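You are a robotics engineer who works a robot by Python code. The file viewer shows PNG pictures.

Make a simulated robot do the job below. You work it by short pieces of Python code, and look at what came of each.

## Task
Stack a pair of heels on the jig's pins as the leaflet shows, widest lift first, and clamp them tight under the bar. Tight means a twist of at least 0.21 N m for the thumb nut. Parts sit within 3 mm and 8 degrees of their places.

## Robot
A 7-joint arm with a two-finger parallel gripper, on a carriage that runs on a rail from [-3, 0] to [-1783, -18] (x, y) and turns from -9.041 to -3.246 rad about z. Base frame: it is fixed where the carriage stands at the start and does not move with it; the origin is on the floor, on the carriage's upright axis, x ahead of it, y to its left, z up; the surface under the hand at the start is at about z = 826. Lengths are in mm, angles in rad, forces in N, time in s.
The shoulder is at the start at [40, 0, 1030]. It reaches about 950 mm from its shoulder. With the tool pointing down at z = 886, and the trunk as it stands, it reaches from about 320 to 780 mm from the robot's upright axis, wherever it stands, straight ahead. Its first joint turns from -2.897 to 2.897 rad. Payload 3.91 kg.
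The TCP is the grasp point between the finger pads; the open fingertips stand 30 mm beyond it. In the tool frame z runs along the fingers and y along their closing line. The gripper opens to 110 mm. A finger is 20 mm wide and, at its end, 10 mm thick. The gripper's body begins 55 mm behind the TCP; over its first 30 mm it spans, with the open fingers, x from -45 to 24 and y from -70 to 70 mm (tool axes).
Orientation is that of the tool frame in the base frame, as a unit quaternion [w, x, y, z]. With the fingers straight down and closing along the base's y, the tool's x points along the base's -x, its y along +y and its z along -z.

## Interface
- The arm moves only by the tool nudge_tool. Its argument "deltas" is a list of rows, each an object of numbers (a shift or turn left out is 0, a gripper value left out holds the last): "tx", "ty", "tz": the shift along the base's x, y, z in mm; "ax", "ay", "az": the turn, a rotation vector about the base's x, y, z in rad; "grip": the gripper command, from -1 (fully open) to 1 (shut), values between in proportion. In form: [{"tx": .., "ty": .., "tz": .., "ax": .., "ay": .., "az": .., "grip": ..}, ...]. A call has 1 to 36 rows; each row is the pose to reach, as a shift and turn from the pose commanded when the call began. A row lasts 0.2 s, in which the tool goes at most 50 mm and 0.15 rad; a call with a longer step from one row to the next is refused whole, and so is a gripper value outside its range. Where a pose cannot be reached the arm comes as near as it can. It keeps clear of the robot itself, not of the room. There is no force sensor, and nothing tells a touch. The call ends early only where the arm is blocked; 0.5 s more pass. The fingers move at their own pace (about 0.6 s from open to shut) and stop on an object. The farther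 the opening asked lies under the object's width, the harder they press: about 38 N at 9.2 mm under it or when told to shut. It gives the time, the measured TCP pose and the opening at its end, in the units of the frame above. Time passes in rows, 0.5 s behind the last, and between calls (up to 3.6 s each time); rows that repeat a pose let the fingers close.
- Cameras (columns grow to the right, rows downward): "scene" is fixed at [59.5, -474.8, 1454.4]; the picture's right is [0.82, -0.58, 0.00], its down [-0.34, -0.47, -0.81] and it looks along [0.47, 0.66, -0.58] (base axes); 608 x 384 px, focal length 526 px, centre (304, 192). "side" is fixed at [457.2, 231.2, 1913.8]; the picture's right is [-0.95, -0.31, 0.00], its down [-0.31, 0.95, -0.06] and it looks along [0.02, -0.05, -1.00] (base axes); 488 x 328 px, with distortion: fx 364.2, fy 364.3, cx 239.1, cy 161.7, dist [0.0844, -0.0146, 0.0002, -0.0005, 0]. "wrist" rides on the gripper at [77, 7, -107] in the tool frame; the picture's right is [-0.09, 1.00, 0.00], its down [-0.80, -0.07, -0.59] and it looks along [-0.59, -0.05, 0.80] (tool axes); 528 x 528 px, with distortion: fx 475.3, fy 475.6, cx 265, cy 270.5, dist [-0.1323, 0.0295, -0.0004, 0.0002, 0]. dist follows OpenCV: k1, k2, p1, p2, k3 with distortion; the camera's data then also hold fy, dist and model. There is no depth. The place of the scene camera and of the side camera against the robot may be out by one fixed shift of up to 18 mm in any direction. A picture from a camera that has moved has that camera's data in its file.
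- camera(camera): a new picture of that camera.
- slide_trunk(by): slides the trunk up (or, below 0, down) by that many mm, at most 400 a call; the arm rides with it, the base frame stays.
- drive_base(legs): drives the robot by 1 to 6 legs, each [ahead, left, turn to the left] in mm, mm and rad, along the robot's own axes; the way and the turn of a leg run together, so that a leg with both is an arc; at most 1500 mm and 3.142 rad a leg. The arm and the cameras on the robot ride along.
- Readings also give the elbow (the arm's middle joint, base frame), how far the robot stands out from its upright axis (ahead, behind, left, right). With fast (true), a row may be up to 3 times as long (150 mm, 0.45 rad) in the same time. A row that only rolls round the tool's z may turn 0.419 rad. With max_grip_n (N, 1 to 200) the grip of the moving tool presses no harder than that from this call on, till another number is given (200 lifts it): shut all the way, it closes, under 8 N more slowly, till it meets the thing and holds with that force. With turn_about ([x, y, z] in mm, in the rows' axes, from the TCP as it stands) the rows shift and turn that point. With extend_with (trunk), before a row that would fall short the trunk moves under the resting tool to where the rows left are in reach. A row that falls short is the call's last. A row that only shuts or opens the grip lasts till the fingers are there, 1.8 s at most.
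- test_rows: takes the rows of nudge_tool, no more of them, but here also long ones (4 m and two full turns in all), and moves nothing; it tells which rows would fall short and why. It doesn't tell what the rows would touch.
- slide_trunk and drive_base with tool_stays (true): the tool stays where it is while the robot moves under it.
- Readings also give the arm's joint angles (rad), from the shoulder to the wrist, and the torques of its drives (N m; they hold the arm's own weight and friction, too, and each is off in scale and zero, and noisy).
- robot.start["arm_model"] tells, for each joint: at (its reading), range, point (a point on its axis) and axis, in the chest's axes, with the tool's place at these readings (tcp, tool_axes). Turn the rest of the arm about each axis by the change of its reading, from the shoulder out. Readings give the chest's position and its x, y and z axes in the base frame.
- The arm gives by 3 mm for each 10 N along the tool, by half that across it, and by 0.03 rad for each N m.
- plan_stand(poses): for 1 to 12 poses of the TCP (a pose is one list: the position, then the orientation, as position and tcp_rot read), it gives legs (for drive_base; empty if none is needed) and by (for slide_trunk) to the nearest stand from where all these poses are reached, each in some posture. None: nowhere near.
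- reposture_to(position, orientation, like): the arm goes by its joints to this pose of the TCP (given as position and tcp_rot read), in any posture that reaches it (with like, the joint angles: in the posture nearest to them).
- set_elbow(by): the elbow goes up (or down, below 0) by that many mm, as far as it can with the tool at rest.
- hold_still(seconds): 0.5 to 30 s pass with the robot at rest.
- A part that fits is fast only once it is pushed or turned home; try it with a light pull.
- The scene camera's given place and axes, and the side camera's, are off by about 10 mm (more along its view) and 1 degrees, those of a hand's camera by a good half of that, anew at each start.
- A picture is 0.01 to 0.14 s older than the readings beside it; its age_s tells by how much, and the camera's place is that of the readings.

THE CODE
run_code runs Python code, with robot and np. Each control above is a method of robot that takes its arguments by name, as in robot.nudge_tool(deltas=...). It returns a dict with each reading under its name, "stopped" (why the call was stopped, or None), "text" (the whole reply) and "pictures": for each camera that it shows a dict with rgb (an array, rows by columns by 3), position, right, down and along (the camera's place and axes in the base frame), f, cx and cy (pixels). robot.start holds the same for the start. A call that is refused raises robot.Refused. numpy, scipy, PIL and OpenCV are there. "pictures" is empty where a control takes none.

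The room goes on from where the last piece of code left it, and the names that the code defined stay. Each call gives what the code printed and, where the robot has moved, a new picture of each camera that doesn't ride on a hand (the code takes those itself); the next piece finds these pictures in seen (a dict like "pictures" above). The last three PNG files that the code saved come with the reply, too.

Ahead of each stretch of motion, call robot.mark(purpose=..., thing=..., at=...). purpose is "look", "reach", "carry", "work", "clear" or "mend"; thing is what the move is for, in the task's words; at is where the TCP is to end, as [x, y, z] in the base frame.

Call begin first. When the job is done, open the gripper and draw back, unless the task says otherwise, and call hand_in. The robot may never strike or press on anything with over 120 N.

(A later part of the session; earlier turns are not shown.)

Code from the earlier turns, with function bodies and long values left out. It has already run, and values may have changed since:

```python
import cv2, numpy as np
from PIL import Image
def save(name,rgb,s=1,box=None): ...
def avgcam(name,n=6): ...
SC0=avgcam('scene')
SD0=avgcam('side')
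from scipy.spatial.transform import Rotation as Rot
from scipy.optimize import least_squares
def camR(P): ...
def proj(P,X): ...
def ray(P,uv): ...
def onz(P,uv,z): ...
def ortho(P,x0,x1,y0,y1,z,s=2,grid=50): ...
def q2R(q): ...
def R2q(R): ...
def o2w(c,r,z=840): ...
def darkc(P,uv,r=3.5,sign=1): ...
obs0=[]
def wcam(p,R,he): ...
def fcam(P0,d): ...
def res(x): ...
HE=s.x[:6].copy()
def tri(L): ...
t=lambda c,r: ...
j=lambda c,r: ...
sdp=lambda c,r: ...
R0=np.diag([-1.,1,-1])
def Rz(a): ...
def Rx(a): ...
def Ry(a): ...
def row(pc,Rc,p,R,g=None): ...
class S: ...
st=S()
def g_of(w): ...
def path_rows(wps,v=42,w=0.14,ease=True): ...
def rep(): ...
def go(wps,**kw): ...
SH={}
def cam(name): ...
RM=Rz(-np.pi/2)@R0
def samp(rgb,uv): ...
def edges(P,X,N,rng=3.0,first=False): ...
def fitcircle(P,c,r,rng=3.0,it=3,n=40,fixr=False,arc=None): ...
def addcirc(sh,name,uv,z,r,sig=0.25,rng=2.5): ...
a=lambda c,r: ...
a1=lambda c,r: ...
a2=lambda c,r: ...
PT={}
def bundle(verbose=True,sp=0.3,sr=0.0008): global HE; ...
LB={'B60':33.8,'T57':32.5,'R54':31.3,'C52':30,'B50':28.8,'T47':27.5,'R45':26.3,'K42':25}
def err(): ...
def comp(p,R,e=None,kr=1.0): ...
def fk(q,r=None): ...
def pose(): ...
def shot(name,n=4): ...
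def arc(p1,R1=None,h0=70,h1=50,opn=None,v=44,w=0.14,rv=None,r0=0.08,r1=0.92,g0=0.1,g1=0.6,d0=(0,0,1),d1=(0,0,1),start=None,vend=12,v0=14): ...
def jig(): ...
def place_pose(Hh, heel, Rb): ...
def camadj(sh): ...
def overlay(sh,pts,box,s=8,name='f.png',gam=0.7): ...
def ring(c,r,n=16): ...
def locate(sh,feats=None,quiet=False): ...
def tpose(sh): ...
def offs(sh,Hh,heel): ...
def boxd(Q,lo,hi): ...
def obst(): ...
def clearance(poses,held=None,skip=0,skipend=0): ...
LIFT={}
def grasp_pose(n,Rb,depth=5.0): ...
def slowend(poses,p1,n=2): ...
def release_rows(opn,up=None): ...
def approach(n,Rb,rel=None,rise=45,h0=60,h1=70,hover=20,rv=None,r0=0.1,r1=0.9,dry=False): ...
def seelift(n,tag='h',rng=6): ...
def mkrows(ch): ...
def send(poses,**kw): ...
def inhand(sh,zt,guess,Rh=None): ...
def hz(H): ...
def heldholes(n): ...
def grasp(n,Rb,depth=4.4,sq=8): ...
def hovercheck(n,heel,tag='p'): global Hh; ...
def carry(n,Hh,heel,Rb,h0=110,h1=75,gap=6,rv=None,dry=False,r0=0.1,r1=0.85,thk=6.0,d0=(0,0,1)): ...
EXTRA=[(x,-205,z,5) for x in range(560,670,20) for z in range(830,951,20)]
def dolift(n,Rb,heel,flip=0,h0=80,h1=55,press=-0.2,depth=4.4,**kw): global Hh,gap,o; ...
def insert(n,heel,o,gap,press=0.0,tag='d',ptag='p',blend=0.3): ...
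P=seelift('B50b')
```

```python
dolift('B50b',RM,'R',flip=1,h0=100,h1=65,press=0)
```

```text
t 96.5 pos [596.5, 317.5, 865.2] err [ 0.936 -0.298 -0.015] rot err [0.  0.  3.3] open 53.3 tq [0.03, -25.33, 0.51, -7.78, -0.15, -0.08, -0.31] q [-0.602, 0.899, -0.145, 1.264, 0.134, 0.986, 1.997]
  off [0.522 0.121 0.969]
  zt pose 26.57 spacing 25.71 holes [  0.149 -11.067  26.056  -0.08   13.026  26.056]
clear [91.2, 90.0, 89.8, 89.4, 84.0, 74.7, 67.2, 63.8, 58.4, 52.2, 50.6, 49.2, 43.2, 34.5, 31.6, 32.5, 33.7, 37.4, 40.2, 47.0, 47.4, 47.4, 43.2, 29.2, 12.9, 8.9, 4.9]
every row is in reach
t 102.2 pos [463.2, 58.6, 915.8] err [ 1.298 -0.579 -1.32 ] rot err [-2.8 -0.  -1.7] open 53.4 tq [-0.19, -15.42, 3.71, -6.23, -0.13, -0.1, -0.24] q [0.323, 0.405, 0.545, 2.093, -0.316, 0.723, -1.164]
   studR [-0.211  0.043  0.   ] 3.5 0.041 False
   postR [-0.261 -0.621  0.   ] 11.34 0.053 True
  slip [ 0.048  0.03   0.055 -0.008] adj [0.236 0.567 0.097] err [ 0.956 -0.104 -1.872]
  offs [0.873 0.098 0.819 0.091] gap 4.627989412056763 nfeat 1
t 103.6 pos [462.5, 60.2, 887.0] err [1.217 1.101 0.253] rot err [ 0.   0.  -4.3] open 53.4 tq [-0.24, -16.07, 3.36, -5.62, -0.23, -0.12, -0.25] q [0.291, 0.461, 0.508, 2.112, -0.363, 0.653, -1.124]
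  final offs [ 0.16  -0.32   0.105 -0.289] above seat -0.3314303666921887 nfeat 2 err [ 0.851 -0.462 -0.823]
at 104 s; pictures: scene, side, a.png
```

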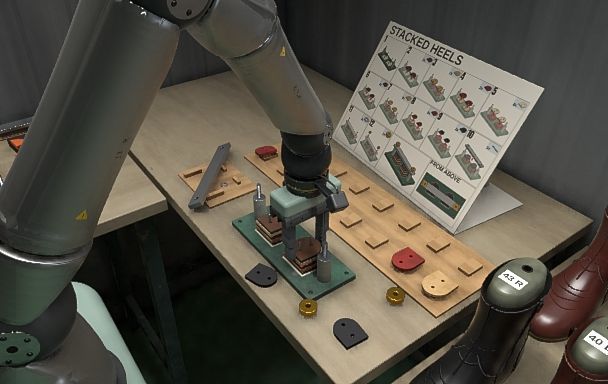

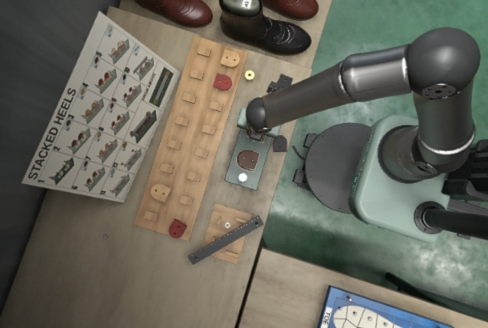

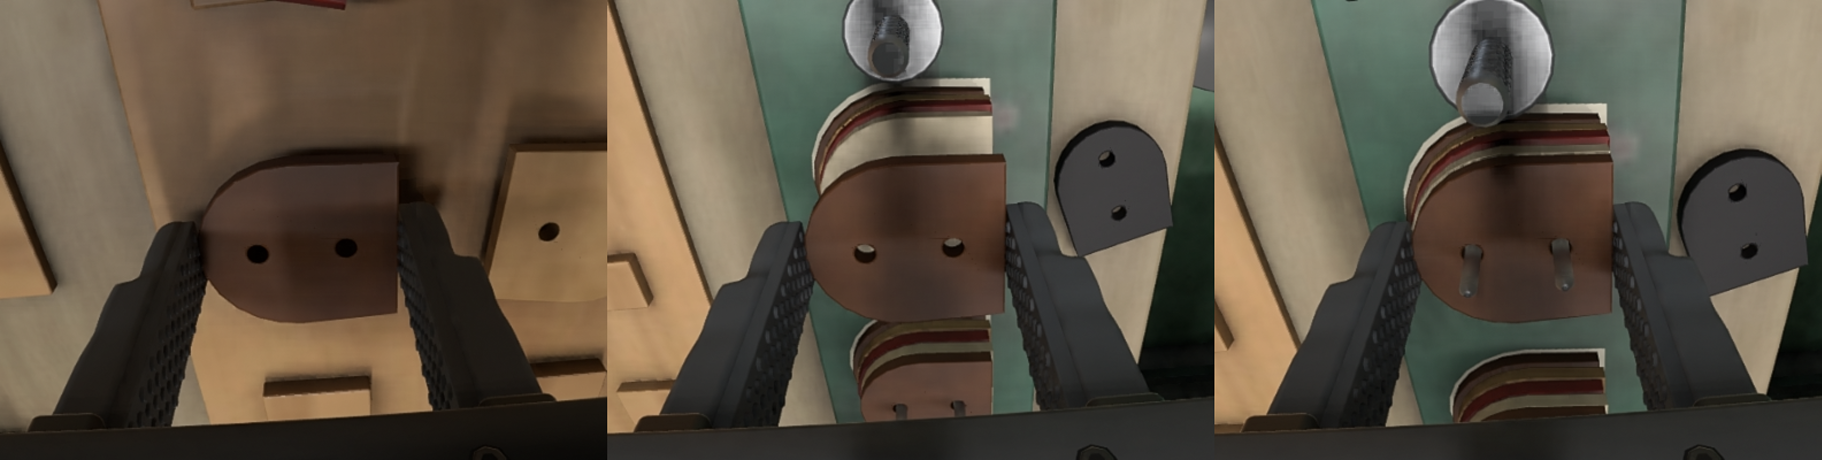

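```python
def longrv(R,sign):
    a=Rot.from_matrix(R@st.Rc.T).as_rotvec()
    return a if a[2]*sign>0 else a*(1-2*np.pi/np.linalg.norm(a))
approach('T47a',RM,rel=(66,'narrow brown lift'),h0=65,h1=60,rise=35,rv=longrv(grasp_pose('T47a',RM)[1],-1),r0=0.07,r1=0.93)
P=seelift('T47a'); save('a.png',P['rgb'],1.2)
```

```text
clear [11.3, 18.5, 18.5, 23.9, 35.8, 44.5, 47.7, 44.7, 45.1, 45.9, 48.6, 49.9, 58.1, 71.4, 86.7, 95.4, 97.7, 102.1, 105.0, 105.3, 108.3, 114.7, 108.6, 98.7, 89.5, 80.8, 68.5, 57.3, 54.0]
t 110.2 pos [677.2, 318.5, 881.5] err [ 0.085 -0.469 -2.   ] rot err [0.2 5.7 2.2] open 65.5 tq [-0.14, -28.09, 0.76, -8.22, -0.08, -0.18, -0.34] q [-0.522, 1.127, -0.162, 0.756, 0.155, 1.271, 2.056]
  hole [-0.206 -0.351  0.   ] 2.93 0.034
  hole [-0.322 -0.386  0.   ] 2.9 0.035
  spacing 24.014064561217808 err [-0.295  0.081 -1.368]
at 110 s; pictures: scene, side, a.png
```

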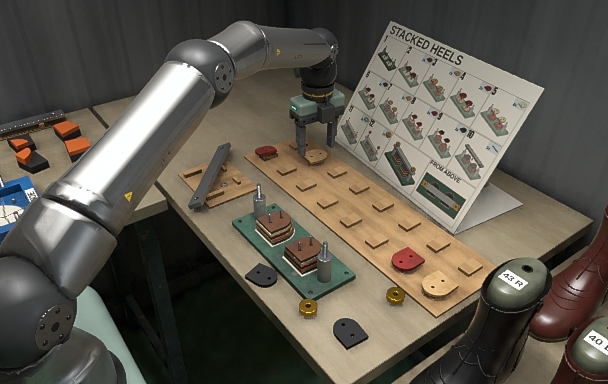

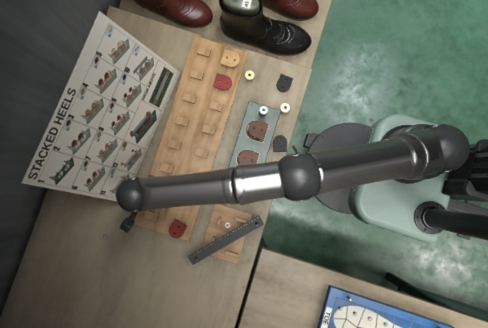

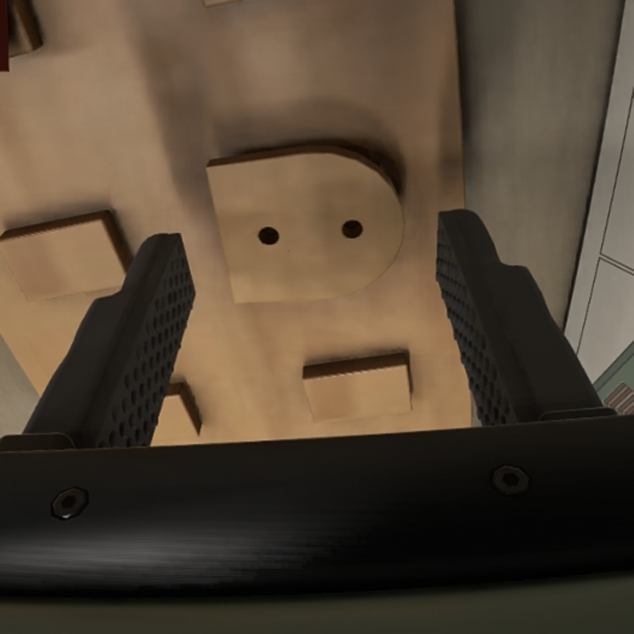

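```python
dolift('T47a',RM,'L',h0=90,h1=85,press=0)
```

```text
t 111.8 pos [678.0, 318.3, 863.8] err [ 0.943 -0.245 -1.521] rot err [0.2 5.6 1.8] open 52.1 tq [-0.05, -27.43, 0.73, -8.41, -0.07, -0.04, -0.27] q [-0.522, 1.147, -0.162, 0.768, 0.157, 1.239, 2.054]
  off [0.996 0.319 0.056]
  zt pose 25.66 spacing 25.53 holes [ -0.494  11.66   25.585  -0.458 -12.379  25.585]
clear [54.4, 68.9, 97.1, 104.5, 75.7, 47.6, 27.9, 18.1, 16.3, 12.9, 8.9, 4.9]
every row is in reach
t 114.6 pos [461.1, 152.4, 916.4] err [ 0.661  0.744 -0.25 ] rot err [-4.2 -1.4 -5.1] open 52.1 tq [0.1, -16.51, 1.19, -6.41, -0.01, -0.11, -0.34] q [-0.485, 0.398, -0.162, 2.026, 0.091, 0.724, 1.831]
   studL [0.229 0.616 0.   ] 2.97 0.014 True
   postL [0.205 0.583 0.   ] 11.27 0.026 True
  slip [0.038 0.016 0.033 0.029] adj [-0.208 -0.573  0.148] err [-0.124  0.016 -0.858]
  offs [-0.147  0.271 -0.176  0.315] gap 5.642432389683563 nfeat 2
t 116.0 pos [462.3, 150.6, 893.0] err [ 1.797 -0.813  1.028] rot err [-1.4 -1.4  1.6] open 52.1 tq [-0.09, -16.68, 1.28, -6.28, -0.09, -0.08, -0.31] q [-0.476, 0.445, -0.154, 2.037, 0.103, 0.668, 1.812]
  final offs [0.546 0.515 0.518 0.369] above seat 0.35962479453621654 nfeat 2 err [0.539 0.381 0.172]
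at 116 s; pictures: scene, side, a.png
```

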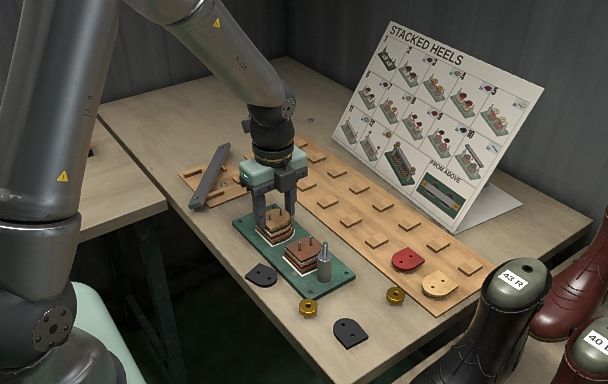

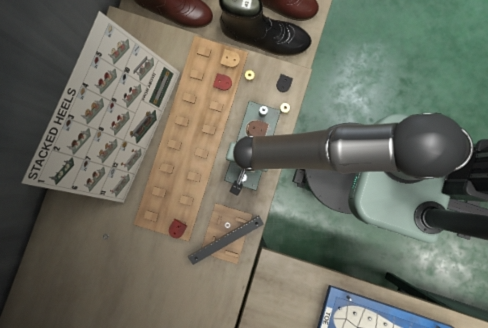

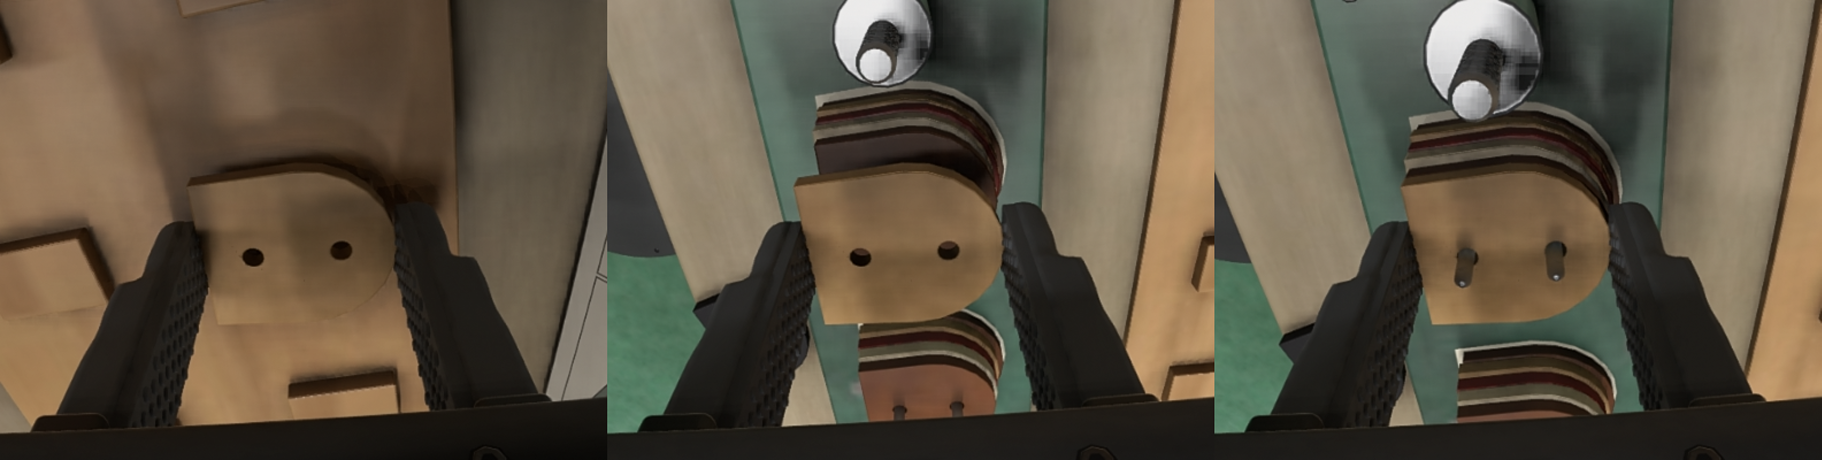

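```python
EXTRA+=[(534,-92,z,15) for z in (826,)]
approach('T47b',RM,rel=(64,'narrow tan lift'),h0=50,h1=80,rise=30)
P=seelift('T47b'); save('a.png',P['rgb'],1.2)
tg,R=grasp_pose('T47b',RM,4.4); print(clearance([(tg,R,st.g)]))
```

```text
clear [10.5, 17.5, 23.4, 42.3, 37.5, 24.9, 31.0, 52.7, 56.3, 40.9, 29.0, 24.6]
t 119.1 pos [601.8, -119.0, 882.5] err [ 1.782  0.572 -1.   ] rot err [-0.   2.8  0.7] open 63.8 tq [-0.63, -22.2, 0.32, -7.16, -0.12, -0.05, -0.26] q [0.052, 0.721, -0.225, 1.573, 0.194, 0.873, 1.216]
  hole [0.898 0.327 0.   ] 2.88 0.032
  hole [0.831 0.489 0.   ] 2.89 0.032
  spacing 23.93103043347617 err [ 1.37   1.33  -1.441]
[15.2]
at 119 s; pictures: scene, side, a.png
```

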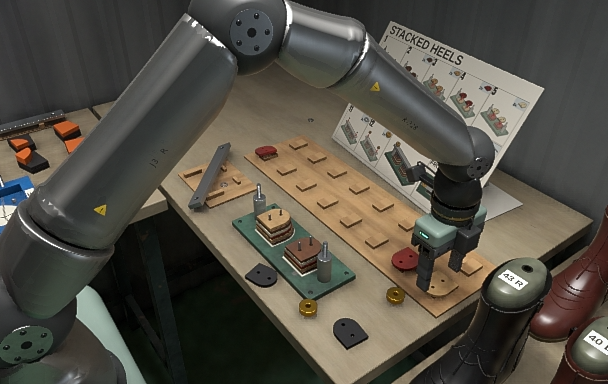

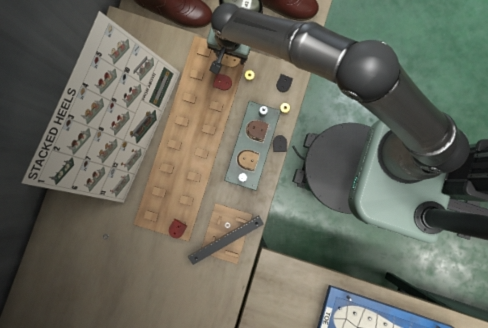

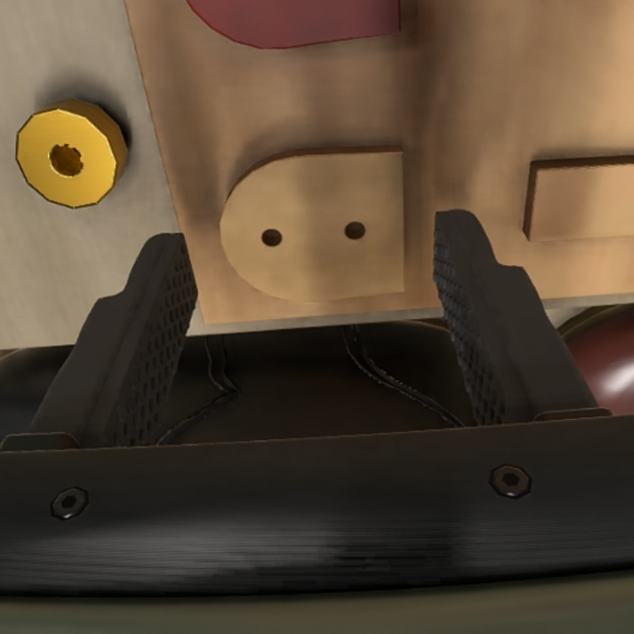

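```python
dolift('T47b',RM,'R',flip=1,h0=100,h1=75,press=0,r0=0.15)
```

```text
t 120.8 pos [601.0, -120.3, 862.9] err [ 1.076 -0.201 -2.465] rot err [1.4 1.4 1. ] open 52.1 tq [0.08, -22.14, 0.25, -7.17, -0.11, -0.11, -0.27] q [0.059, 0.75, -0.218, 1.578, 0.199, 0.838, 1.201]
  off [-0.073 -0.443 -0.65 ]
  zt pose 24.95 spacing 25.21 holes [  0.404 -11.759  25.105   0.322  12.251  25.105]
clear [20.7, 30.9, 43.0, 48.7, 51.6, 53.0, 55.7, 60.4, 66.9, 75.0, 64.7, 55.2, 46.8, 39.5, 33.6, 29.0, 25.8, 23.8, 22.6, 21.8, 20.5, 18.5, 16.5, 14.7, 12.9, 8.9, 4.9]
every row is in reach
t 126.7 pos [461.9, 60.0, 915.0] err [ 0.736  0.508 -1.169] rot err [ 1.4  1.4 -4.2] open 52.1 tq [-0.6, -14.99, 3.12, -6.4, -0.18, -0.16, -0.26] q [0.278, 0.393, 0.489, 2.094, -0.278, 0.717, -1.189]
   studR [0.139 0.501 0.   ] 3.47 0.028 False
   postR [ 0.062 -0.007  0.   ] 11.28 0.04 True
  slip [ 0.032  0.046 -0.079  0.037] adj [-0.057  0.007 -0.002] err [ 0.782 -0.035 -1.074]
  offs [0.591 0.216 0.59  0.374] gap 5.426732505194991 nfeat 1
t 128.0 pos [461.1, 59.4, 891.8] err [0.351 0.168 0.244] rot err [ 0.   0.  -2.3] open 52.1 tq [-0.39, -14.49, 3.18, -5.52, -0.17, -0.23, -0.32] q [0.255, 0.438, 0.464, 2.112, -0.318, 0.656, -1.162]
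  final offs [-0.329 -0.04  -0.329 -0.099] above seat -0.2851193949527442 nfeat 2 err [ 0.216 -0.117 -0.537]
at 128 s; pictures: scene, side, a.png
```

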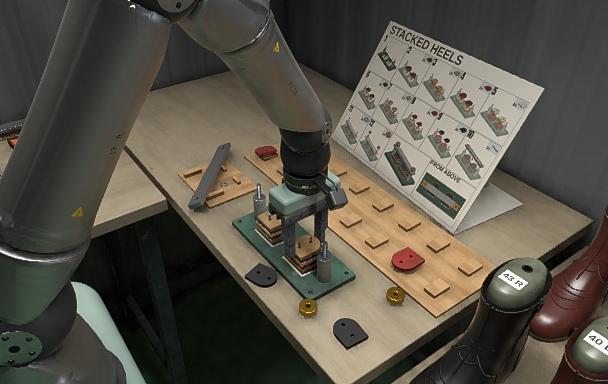

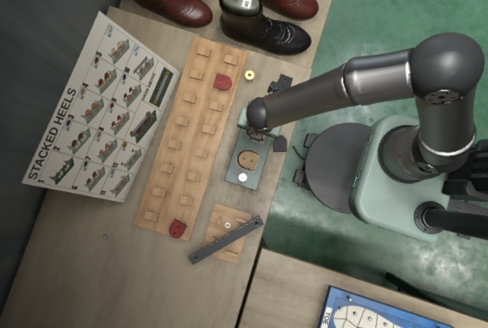

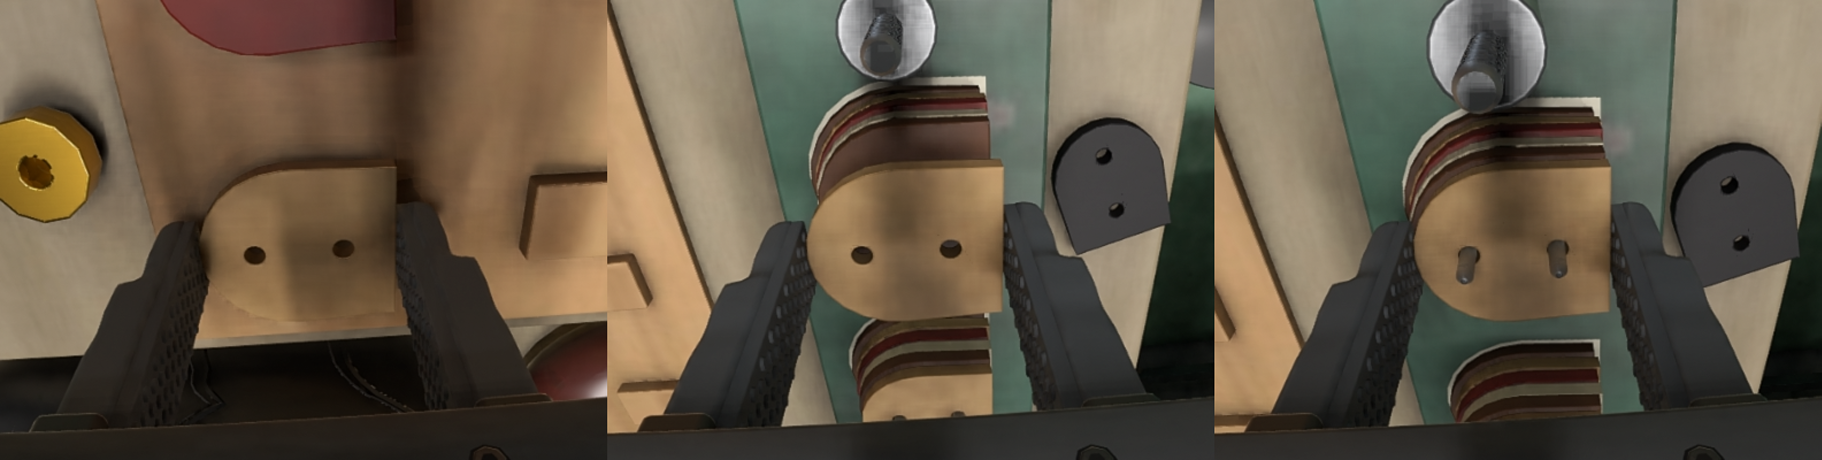

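```python
# refine the fixed cameras on the surveyed points
pairs={'scene':[],'side':[]}
for c,n,uv in obs0:
    if c in pairs:
        nm=n[:-1]; rnd_far=nm in ('T47a','B50a','B60a','R54b','C52b','T57b'); k=int(n[-1]); k=k if rnd_far else 1-k
        pairs[c].append((LIFT[nm][k],uv))
for n,uv in [('studL',t(354,297)),('studR',t(622,530)),('scRf',t(705,652)),('scLf',t(413,389)),('scRn',t(561,728)),('scLn',t(279,445)),('postR',t(620,587))]: pairs['scene'].append((PT[n],np.array(uv)))
pairs['side'].append((PT['postL'],np.array(sdp(931,709))))
def fitfixed(P0,L):
    X=np.array([l[0] for l in L]); U=np.array([l[1] for l in L])
    s=least_squares(lambda d:np.r_[((proj(fcam(P0,d),X)-U)/0.35).ravel(),d[:3]/15,d[3:]/0.015],np.zeros(6),loss='soft_l1',x_scale='jac'); print(s.x,np.std(s.fun[:-6])*.35); return s.x
DSC=fitfixed(SC0,pairs['scene']); DSD=fitfixed(SD0,pairs['side']); SC=fcam(SC0,DSC); SD=fcam(SD0,DSD)
SCn=fcam(avgcam('scene'),DSC); SDn=fcam(avgcam('side'),DSD)
A_=cv2.resize(SCn['rgb'][135:170,245:290],None,fx=16,fy=16,interpolation=cv2.INTER_CUBIC); B_=cv2.resize(SDn['rgb'][211:246,155:200],None,fx=16,fy=16,interpolation=cv2.INTER_CUBIC)
Image.fromarray((255*(np.hstack([A_,B_])/255.)**.7).astype(np.uint8)).save('f.png')
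A_=cv2.resize(SH['T57ah']['rgb'][80:240,398:528],None,fx=6,fy=6,interpolation=cv2.INTER_CUBIC); B_=cv2.resize(SH['T57ag']['rgb'][110:270,398:528],None,fx=6,fy=6,interpolation=cv2.INTER_CUBIC)
Image.fromarray((255*(np.hstack([A_,B_])/255.)**.6).astype(np.uint8)).save('f2.png')
Pq=cam('T47bh'); Image.fromarray(ortho(Pq,565,640,-155,-85,838.5,12,grid=10)).save('o1.png')
```

```text
[  6.009 -13.416   6.504  -0.007  -0.003  -0.002] 0.1844533979061754
[  2.834 -10.137 -11.29    0.     -0.004  -0.006] 0.1594211174204148
scene diff 0.7975703010782164
side diff 0.804255381180861
at 128 s; pictures: f.png, f2.png, o1.png
```

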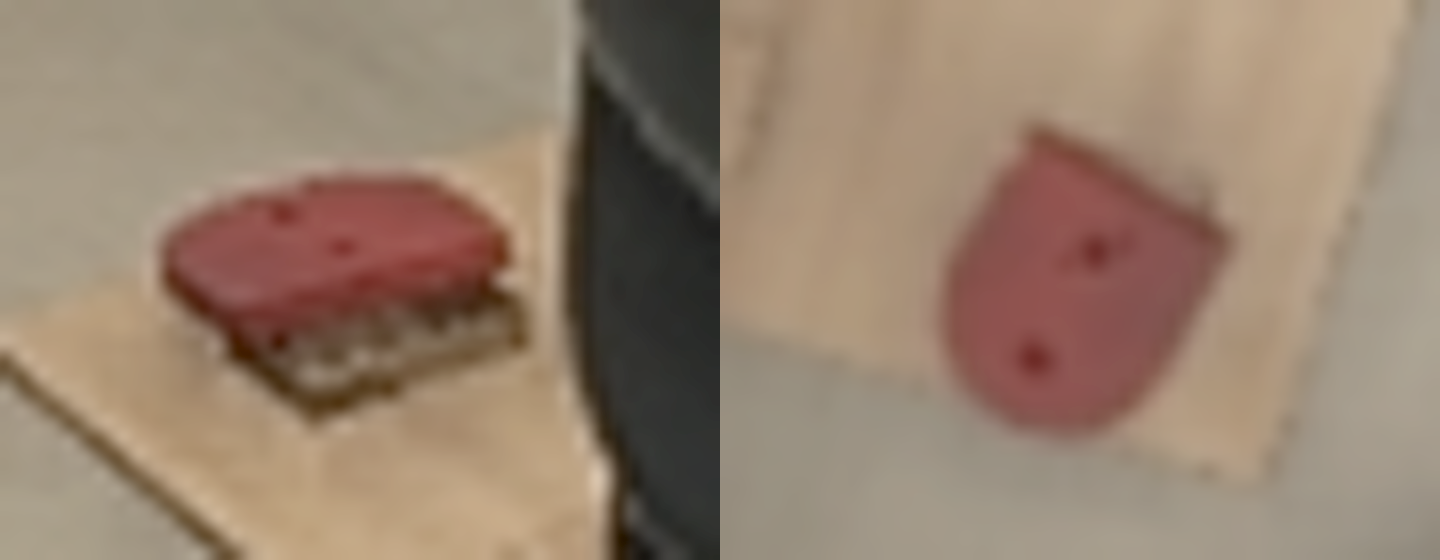

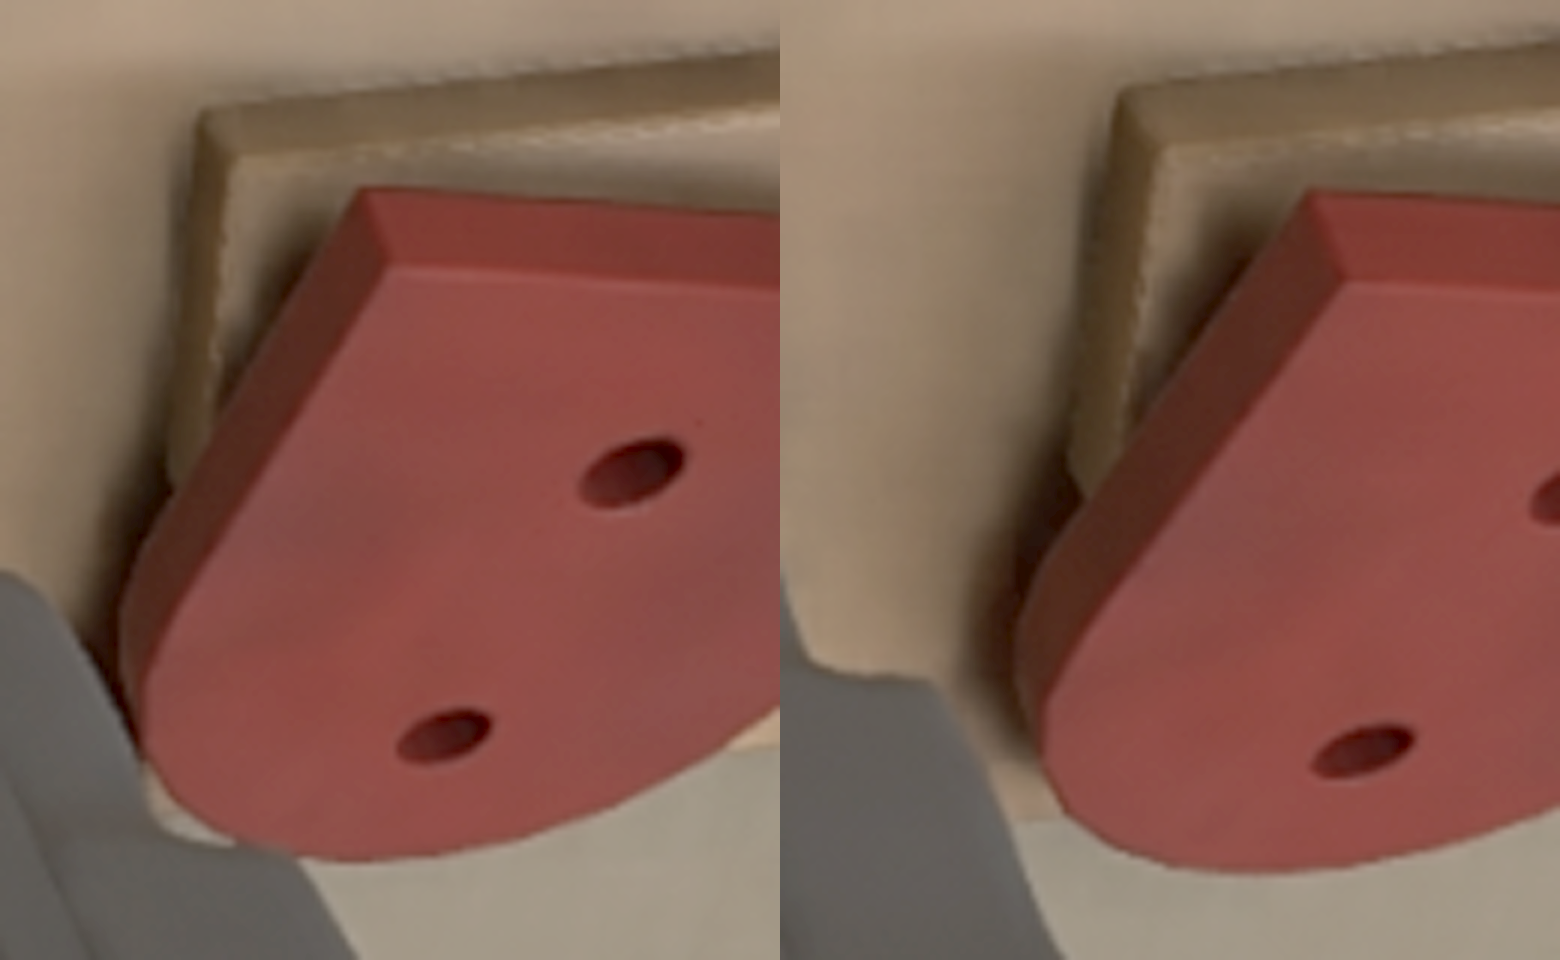

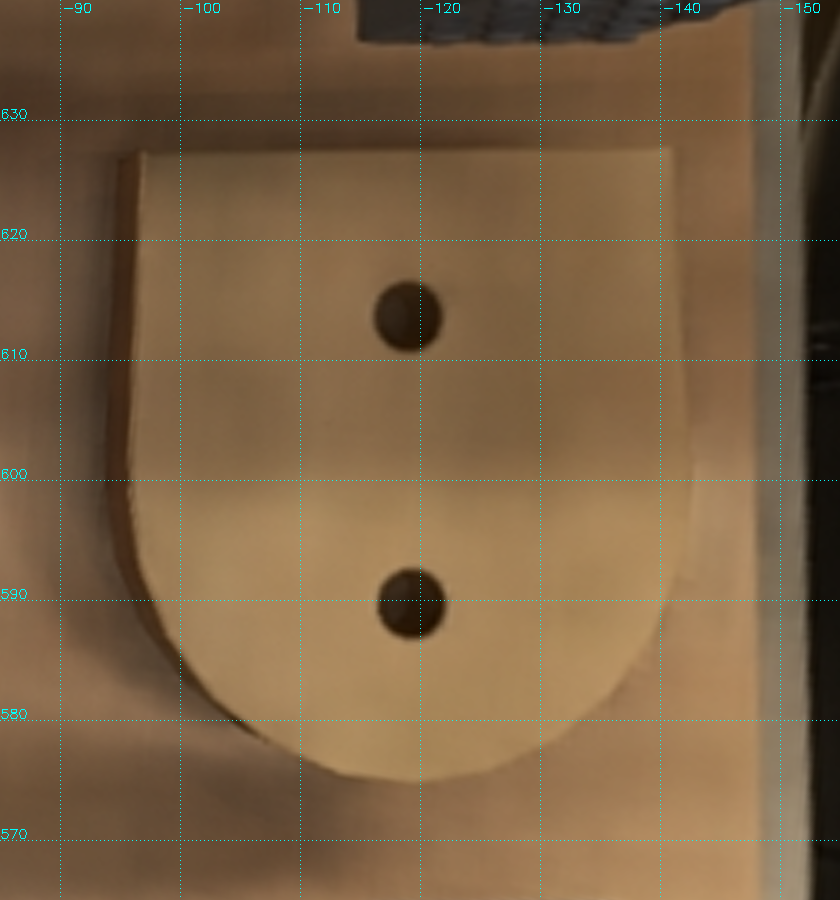

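```python
LB.update(R45=25.3,K42=23.9)
def outline(w,lb,n=12):
    th=np.linspace(-np.pi/2,np.pi/2,n+1)
    return np.array([(-26,-0.47*w,0)]+[(2+(lb-2)*np.cos(a),w/2*np.sin(a),0) for a in th]+[(-26,0.47*w,0)])
wh=lambda c,r:(398+c/6-.5,80+r/6-.5); wg=lambda c,r:(398+(c-780)/6-.5,110+r/6-.5)
sq=lambda c,r:(245+c/16-.5,135+r/16-.5); dq=lambda c,r:(155+(c-720)/16-.5,211+r/16-.5)
bw=0.47*44.6
# lift frame: x to the round end, z up from the top face; the corner on the +X side of the base is at -y
OB45=[(cam('T57ah'),(-12,0,0),wh(632,472),.5),(cam('T57ah'),(12,0,0),wh(445,736),.5),(cam('T57ah'),(-26,-bw,0),wh(390,264),.7),(cam('T57ah'),(-26,-bw,-6),wh(360,187),.7),
(cam('T57ag'),(12,0,0),wg(1363,751),.5),(cam('T57ag'),(-26,-bw,0),wg(1349,281),.7),(cam('T57ag'),(-26,-bw,-6),wg(1311,189),.7),
(SC,(12,0,0),sq(283,211),.4),(SC,(-12,0,0),sq(343,245),.4),(SC,(-26,bw,0),sq(248,318),.7),(SD,(12,0,0),dq(1032,358),.4),(SD,(-12,0,0),dq(1096,250),.4),(SD,(-26,bw,0),dq(1226,250),.7),(SD,(-26,-bw,0),dq(1028,143),.7)]
def fit6(OB,x0):
    f=lambda x:np.concatenate([(proj(P,x[:3]+Rot.from_rotvec(x[3:]).as_matrix()@np.array(X,float))-np.array(uv))/sg for P,X,uv,sg in OB])
    s=least_squares(f,x0,loss='soft_l1',x_scale='jac'); print(np.round(s.fun,1)); print(np.sqrt(np.diag(np.linalg.inv(s.jac.T@s.jac)))); return s.x
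x45=fit6(OB45,np.r_[594,408,838,0,0,1.3]); R45=Rot.from_rotvec(x45[3:]).as_matrix(); print(x45,'\n',R45, np.degrees(np.arccos(R45[2,2])))
O=outline(44.6,25.3); print((x45[:3]+(O-[0,0,6])@R45.T))
```

```text
[-1.9 -0.1 -0.6  0.6 -1.1  1.1 -2.2 -0.1  5.3 -0.6  3.1 -0.   2.1 -1.   0.3 -0.5 -0.7  0.1 -1.4 -0.7  0.2  0.7 -0.5  0.7  0.4 -0.4 -0.4 -0.7]
[0.28  0.425 0.56  0.012 0.021 0.007]
[595.47  407.482 837.642  -0.254   0.177   1.365] 
 [[ 0.198 -0.98  -0.022]
 [ 0.942  0.184  0.281]
 [-0.271 -0.076  0.959]] 16.36963862515075
[[611.003 377.453 840.538]
 [617.851 403.582 833.042]
 [618.299 409.402 831.348]
 [617.227 415.104 829.654]
 [614.709 420.301 828.074]
 [610.915 424.638 826.718]
 [606.104 427.819 825.676]
 [600.605 429.628 825.021]
 [594.792 429.941 824.796]
 [589.061 428.737 825.018]
 [583.802 426.098 825.67 ]
 [579.375 422.203 826.71 ]
 [576.08  417.32  828.065]
 [574.143 411.779 829.643]
 [569.917 385.158 837.342]]
at 128 s; pictures: none, as the robot has not moved
```

```python
K1=np.array([[388.0,62.5,824.5],[380.6,85.2,824.5]])
shs=[s for s in ['B60bp','B60bd','T57bp','T57bd','R54ap','R54ad','C52bp','C52bd','B50bp','B50bd','T47bp','T47bd']]
LL=[[],[]]
for s_ in shs:
    P=camadj(s_); cs=[]
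    for k in (0,1):
        c,r,e=fitcircle(P,K1[k],2.9,rng=4); cs.append(c)
        if e<0.08: LL[k].append((P,proj(P,c)))
    print(s_,cs[0][:2],cs[1][:2],round(np.linalg.norm(cs[0]-cs[1]),2),round(r,2),round(e,3))
for k in (0,1): print(tri(LL[k])[0],len(LL[k]))
P=cam('A2'); c,r,e=fitcircle(P,K1[1],2.9,rng=4); print('A2',c,r,e); print(tri(LL[1]+[(camadj('A2'),proj(P,c))]*6)[0])
def tool45(Rl): return np.stack([Rl[:,1],Rl[:,0],-Rl[:,2]],1)
RT=tool45(R45); tg45=x45[:3]+R45@[-0.35,0,-4.2]-RT@[0,0,30]; print(tg45)
print(robot.test_rows(deltas=mkrows([(tg45+[-50,-100,80],RT,st.g),(tg45-RT@[0,0,25],RT,st.g),(tg45,RT,st.g)]))['text'])
```

```text
B60bp [388.13   62.205] [380.612  84.861] 23.87 3.15 0.077
B60bd [388.051  62.423] [380.39   85.233] 24.06 3.06 0.041
T57bp [388.242  62.257] [380.613  85.051] 24.04 3.04 0.05
T57bd [388.264  62.519] [380.57   85.351] 24.09 3.06 0.053
R54ap [388.354  62.237] [380.749  84.967] 23.97 3.07 0.069
R54ad [388.106  62.511] [380.459  85.384] 24.12 3.05 0.078
C52bp [388.199  62.176] [380.55   85.026] 24.1 3.03 0.06
C52bd [388.101  62.39 ] [380.407  85.219] 24.09 3.05 0.079
B50bp [388.191  62.3  ] [380.563  85.157] 24.1 3.02 0.05
B50bd [388.372  62.198] [380.758  84.953] 23.99 3.03 0.065
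T47bp [388.458  62.345] [380.843  85.166] 24.06 3.01 0.059
T47bd [388.362  62.136] [380.764  84.865] 23.97 3.07 0.052
[388.787  61.66  825.91 ] 12
[381.25   84.223 825.982] 12
A2 [380.493  83.361 824.5  ] 2.8600788522355014 0.04595360547047729
[381.134  84.392 825.697]
[594.835 414.402 862.491]
every row is in reach
at 128 s; pictures: scene, side
```

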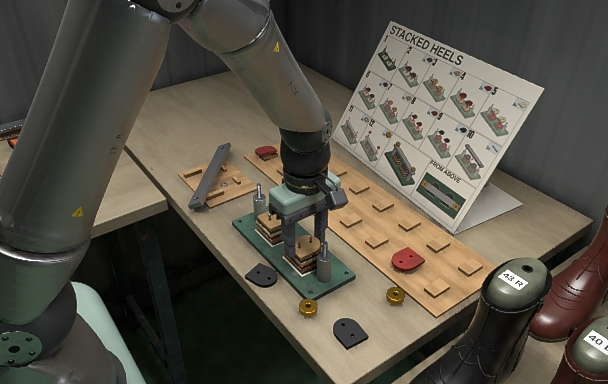

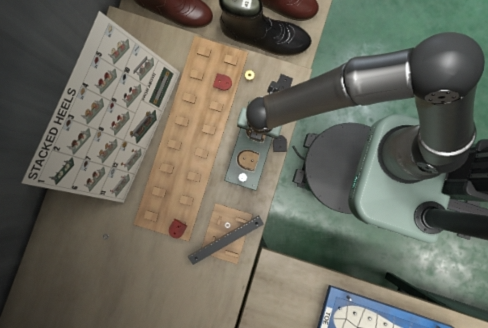

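```python
def moveover(tg,R,hov,opn,thing,rel=None,rise=30,h0=60,h1=60,rv=None,r0=0.08,r1=0.92,dry=False,minc=5,d1=None):
    ax=-R[:,2] if d1 is None else np.array(d1,float)
    rows=[]
    if rel:
        g=g_of(rel[0]); rows=[(st.pc.copy(),st.Rc.copy(),g)]; k=int(np.ceil(rise/30)); rows+=[(st.pc+[0,0,rise*(i/k)**1.3],st.Rc.copy(),g) for i in range(1,k+1)]
    rows2=slowend(arc(tg+ax*(hov+6),R,h0=h0,h1=h1,opn=opn,start=rows[-1] if rows else None,v0=30 if rel else 14,rv=rv,r0=r0,r1=r1,w=0.147,g0=.3,g1=.8,d1=ax),tg+ax*hov,1)
    cl=clearance(rows+rows2); print('clear',cl); t_=robot.test_rows(deltas=mkrows((rows+rows2)[:36]))['text']; print(t_)
    if dry: return
    assert min(cl)>minc and t_.startswith('every')
    robot.mark(purpose='reach',thing=thing,at=[float(v) for v in tg])
    send(rows+rows2); rep()
moveover(tg45,RT,22,62,'narrow red lift',rel=(64,),h0=70,h1=55)
P=shot('R45ah'); print(SH['R45ah']['p']-st.pc)
overlay('R45ah',list(x45[:3]+O@R45.T)+[x45[:3]+R45@[k,0,0] for k in (-12,12)],(100,60,430,330),s=4)
```

```text
clear [10.6, 17.5, 24.4, 42.6, 42.2, 21.0, 13.3, 13.0, 36.1, 64.9, 89.0, 102.4, 116.3, 132.3, 151.1, 170.2, 174.5, 172.9]
every row is in reach
t 132.3 pos [594.0, 420.0, 882.2] err [-0.353 -0.583 -1.399] rot err [-1.7  0.2  1.6] open 62.2 tq [-0.09, -28.65, 1.84, -8.2, -0.37, 0.09, -0.35] q [-0.702, 1.215, 0.047, 0.593, -0.272, 1.51, 0.956]
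[-0.206  0.026 -1.935]
at 132 s; pictures: scene, side, f.png
```

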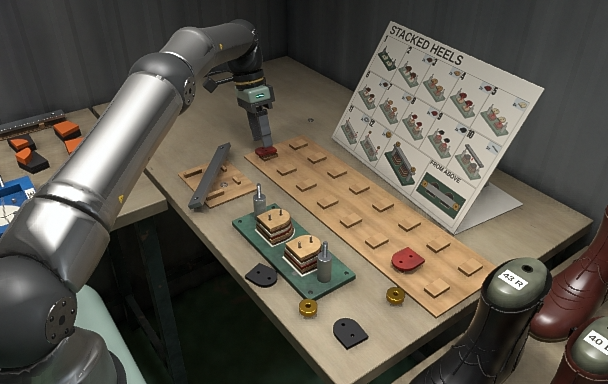

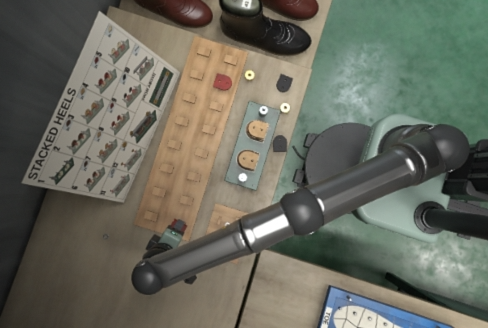

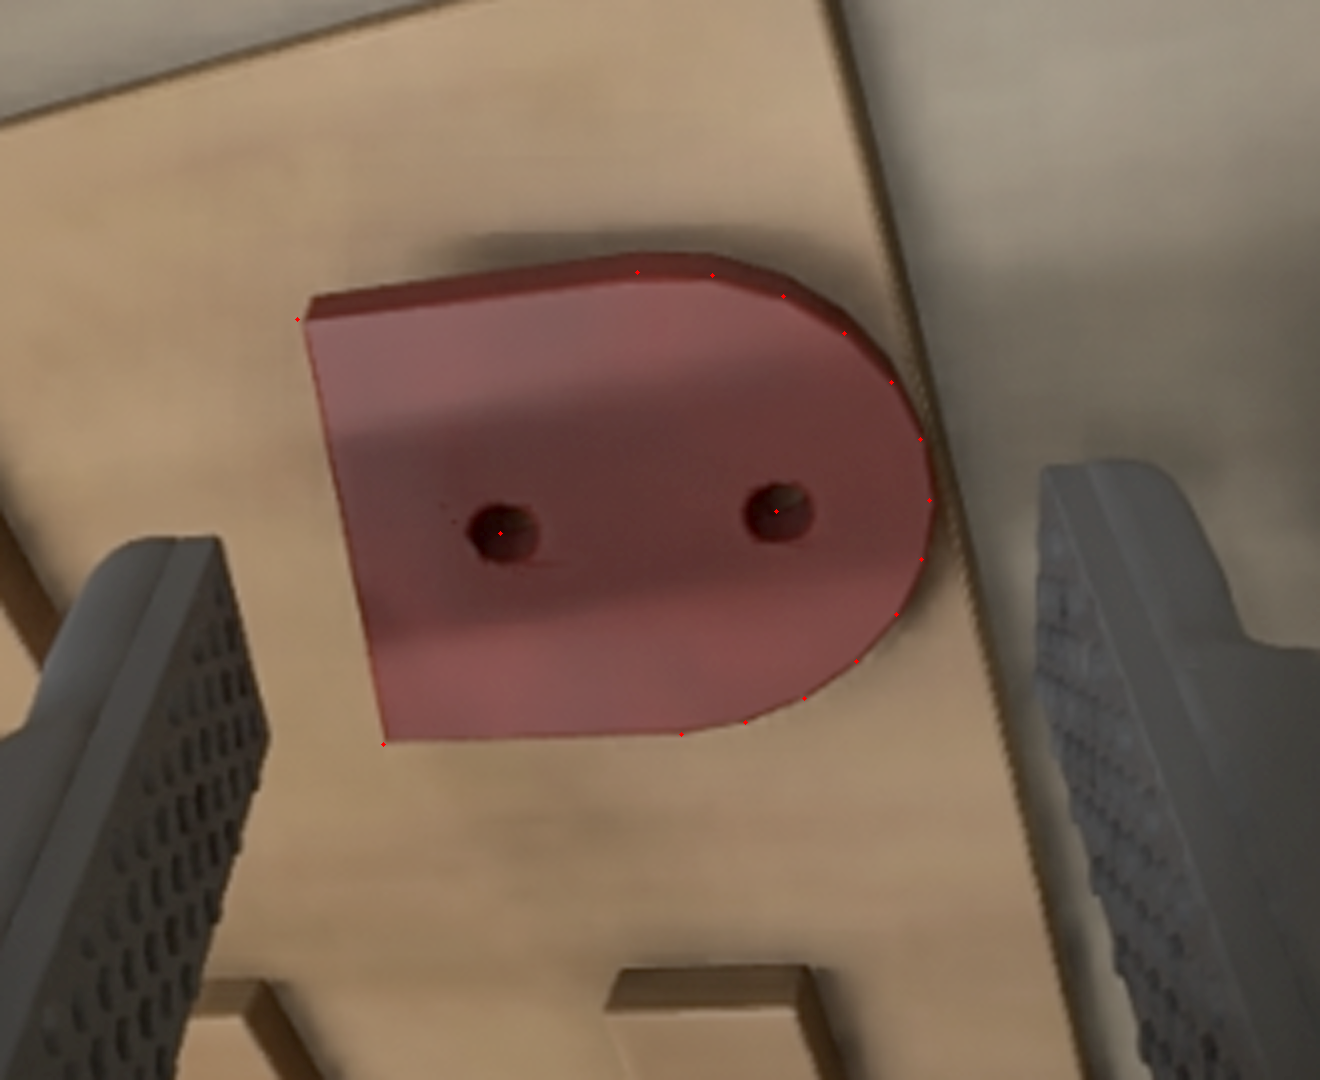

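```python
def liftmodel(w,lb,holes=True):
    Oq=outline(w,lb); X=[];N=[]
    for a_,b_ in zip(Oq,np.roll(Oq,-1,0)):
        d=b_-a_; L=np.linalg.norm(d); n=np.array([d[1],-d[0],0])/L; k=max(1,int(L/2.5))
        for i in range(k): X.append(a_+d*(i+.5)/k*0.9+0.05*d); N.append(n)
    if holes:
        for hx in (-12,12):
            for th in np.arange(14)*2*np.pi/14: n=np.array([np.cos(th),np.sin(th),0]); X.append(np.array([hx,0,0])+2.95*n); N.append(n)
    return np.array(X),np.array(N)
def fitmodel(P,x0,X,N,extra=None,rngs=(3.5,2,1.5,1.5),sg=0.3):
    x=np.array(x0,float)
    for rg in rngs:
        Rl=Rot.from_rotvec(x[3:]).as_matrix(); edges.up=Rl[:,2]; Xw=x[:3]+X@Rl.T; Nw=N@Rl.T
        uv,wt=edges(P,Xw,Nw,rg); u0=proj(P,Xw); tt=proj(P,Xw+0.05*np.cross(Nw,Rl[:,2]))-u0; nn=np.stack([tt[:,1],-tt[:,0]],-1); nn/=np.linalg.norm(nn,axis=1,keepdims=True)
        wt=np.sqrt(np.minimum(wt/np.percentile(wt,50),1)); edges.up=np.array([0,0,1.])
        def f(x):
            r=((proj(P,x[:3]+X@Rot.from_rotvec(x[3:]).as_matrix().T)-uv)*nn).sum(1)*wt/sg
            return np.r_[r,extra(x)] if extra else r
        s=least_squares(f,x,loss='cauchy',x_scale='jac'); x=s.x
    print('  fit med',np.median(np.abs(s.fun[:len(X)]))*sg,'sd',np.sqrt(np.diag(np.linalg.inv(s.jac.T@s.jac))))
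    return x
XM,NM=liftmodel(44.6,25.3); P=cam('R45ah')
x1=fitmodel(P,x45,XM,NM); R1=Rot.from_rotvec(x1[3:]).as_matrix(); print(x1[:3],R1[:,2],R1[:,0],R45[:,2])
ex=lambda x:np.r_[Rot.from_matrix(Rot.from_rotvec(x[3:]).as_matrix()@R45.T).as_rotvec()/0.012,(x[:3]-x45[:3])/0.8]
x2=fitmodel(P,x45,XM,NM,ex); R2=Rot.from_rotvec(x2[3:]).as_matrix(); print(x2[:3],R2[:,2],R2[:,0])
overlay('R45ah',list(x2[:3]+XM@R2.T),(140,100,380,270),s=6)
```

```text
fit med 0.1686521345932381 sd [0.09  0.087 0.167 0.005 0.005 0.003]
[595.994 407.492 837.321] [-0.005  0.283  0.959] [ 0.204  0.939 -0.276] [-0.022  0.281  0.959]
  fit med 0.17396290450984858 sd [0.087 0.086 0.162 0.004 0.005 0.003]
[595.985 407.49  837.328] [-0.006  0.282  0.96 ] [ 0.203  0.94  -0.275]
at 132 s; pictures: f.png
```

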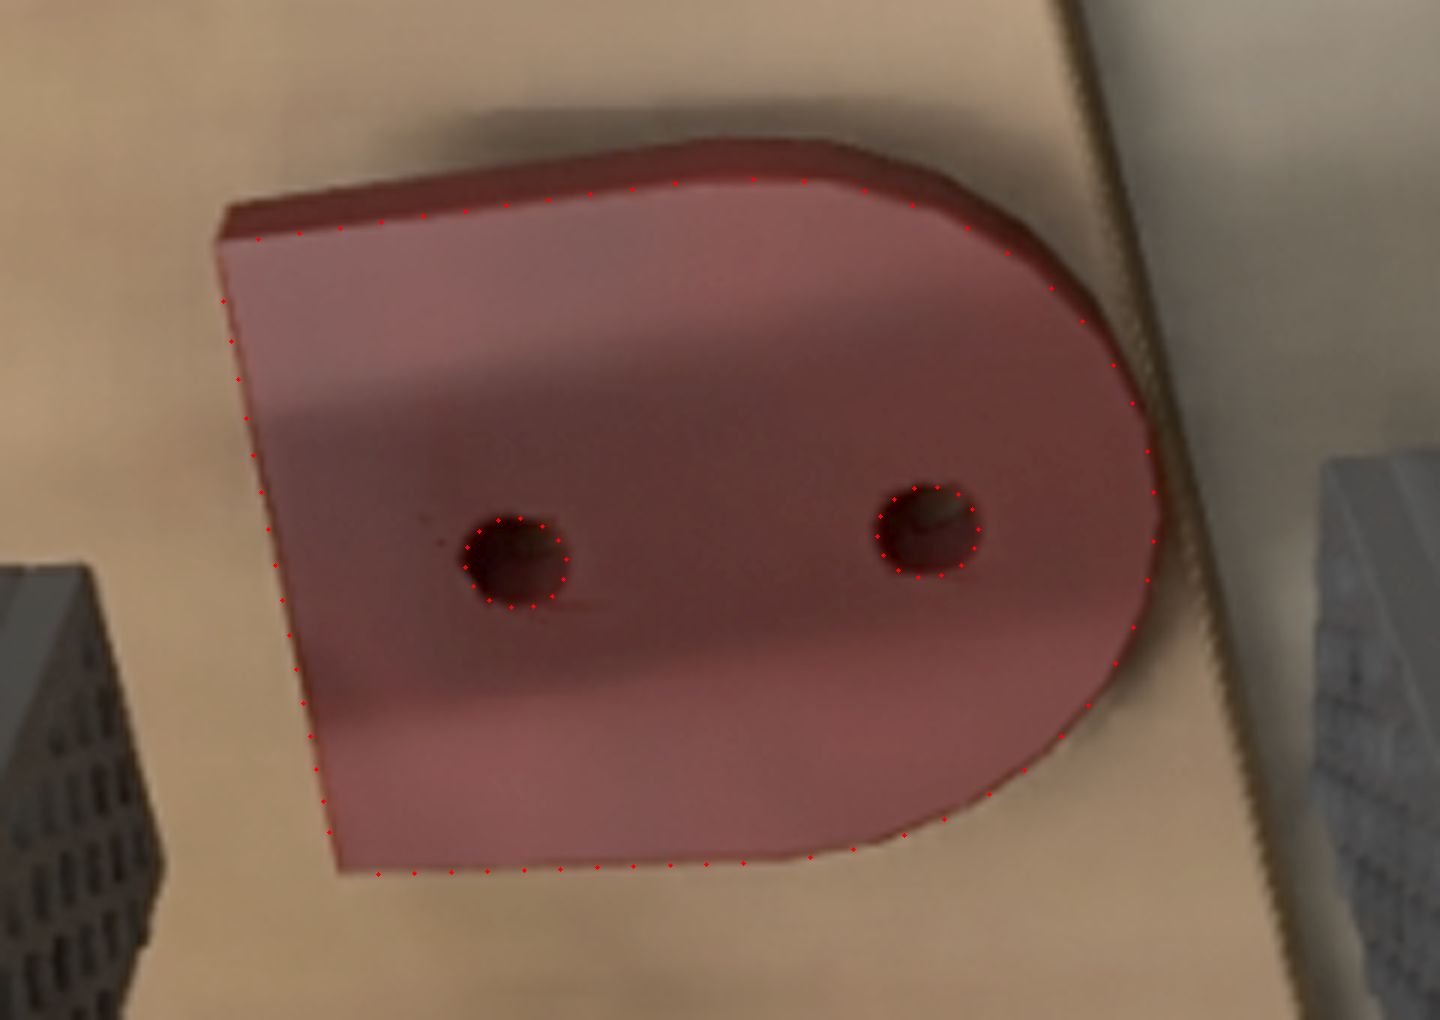

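```python
def grasp_at(name,tg,R,opn,ke=(0.7,0.7,0.6),up=0.4,**kw):
    p,Rm=pose(); e=p-st.pc; t_=tg-np.array(ke)*e+[0,0,up]; ax=-R[:,2]
    go([dict(p=t_+8*ax,R=R),dict(p=t_+1.5*ax),dict(p=t_),dict(open=opn)],**kw)
    P=shot(name+'g'); print('  off',SH[name+'g']['p']-tg); return P
RT=tool45(R2); tg45=x2[:3]+R2@[-0.35,0,-4.3]-RT@[0,0,30]
P=grasp_at('R45a',tg45,RT,51.3-8); save('a.png',P['rgb'],2)
def toolcam(sh,Rh):
    Pt=wcam(np.zeros(3),Rh,HE); Pt['rgb']=SH[sh]['rgb']; return Pt
xh=fitmodel(toolcam('R45ag',R0),np.r_[0,0.35,-25.7,0,0,np.pi/2],XM,NM,rngs=(5,3,1.5,1.5)); print(xh, Rot.from_rotvec(xh[3:]).as_matrix()[:,2])
```

```text
t 133.9 pos [596.5, 414.7, 862.0] err [ 0.593  0.323 -1.646] rot err [-1.7 -0.5  3.4] open 50.8 tq [-0.04, -28.32, 2.11, -8.14, -0.32, 0.16, -0.33] q [-0.691, 1.234, 0.047, 0.609, -0.267, 1.487, 0.958]
  off [0.312 0.124 0.367]
  fit med 0.20696415904382476 sd [0.109 0.05  0.204 0.004 0.005 0.003]
[ -0.293   0.286 -26.085  -0.004   0.012   1.565] [0.005 0.01  1.   ]
at 134 s; pictures: scene, side, a.png
```

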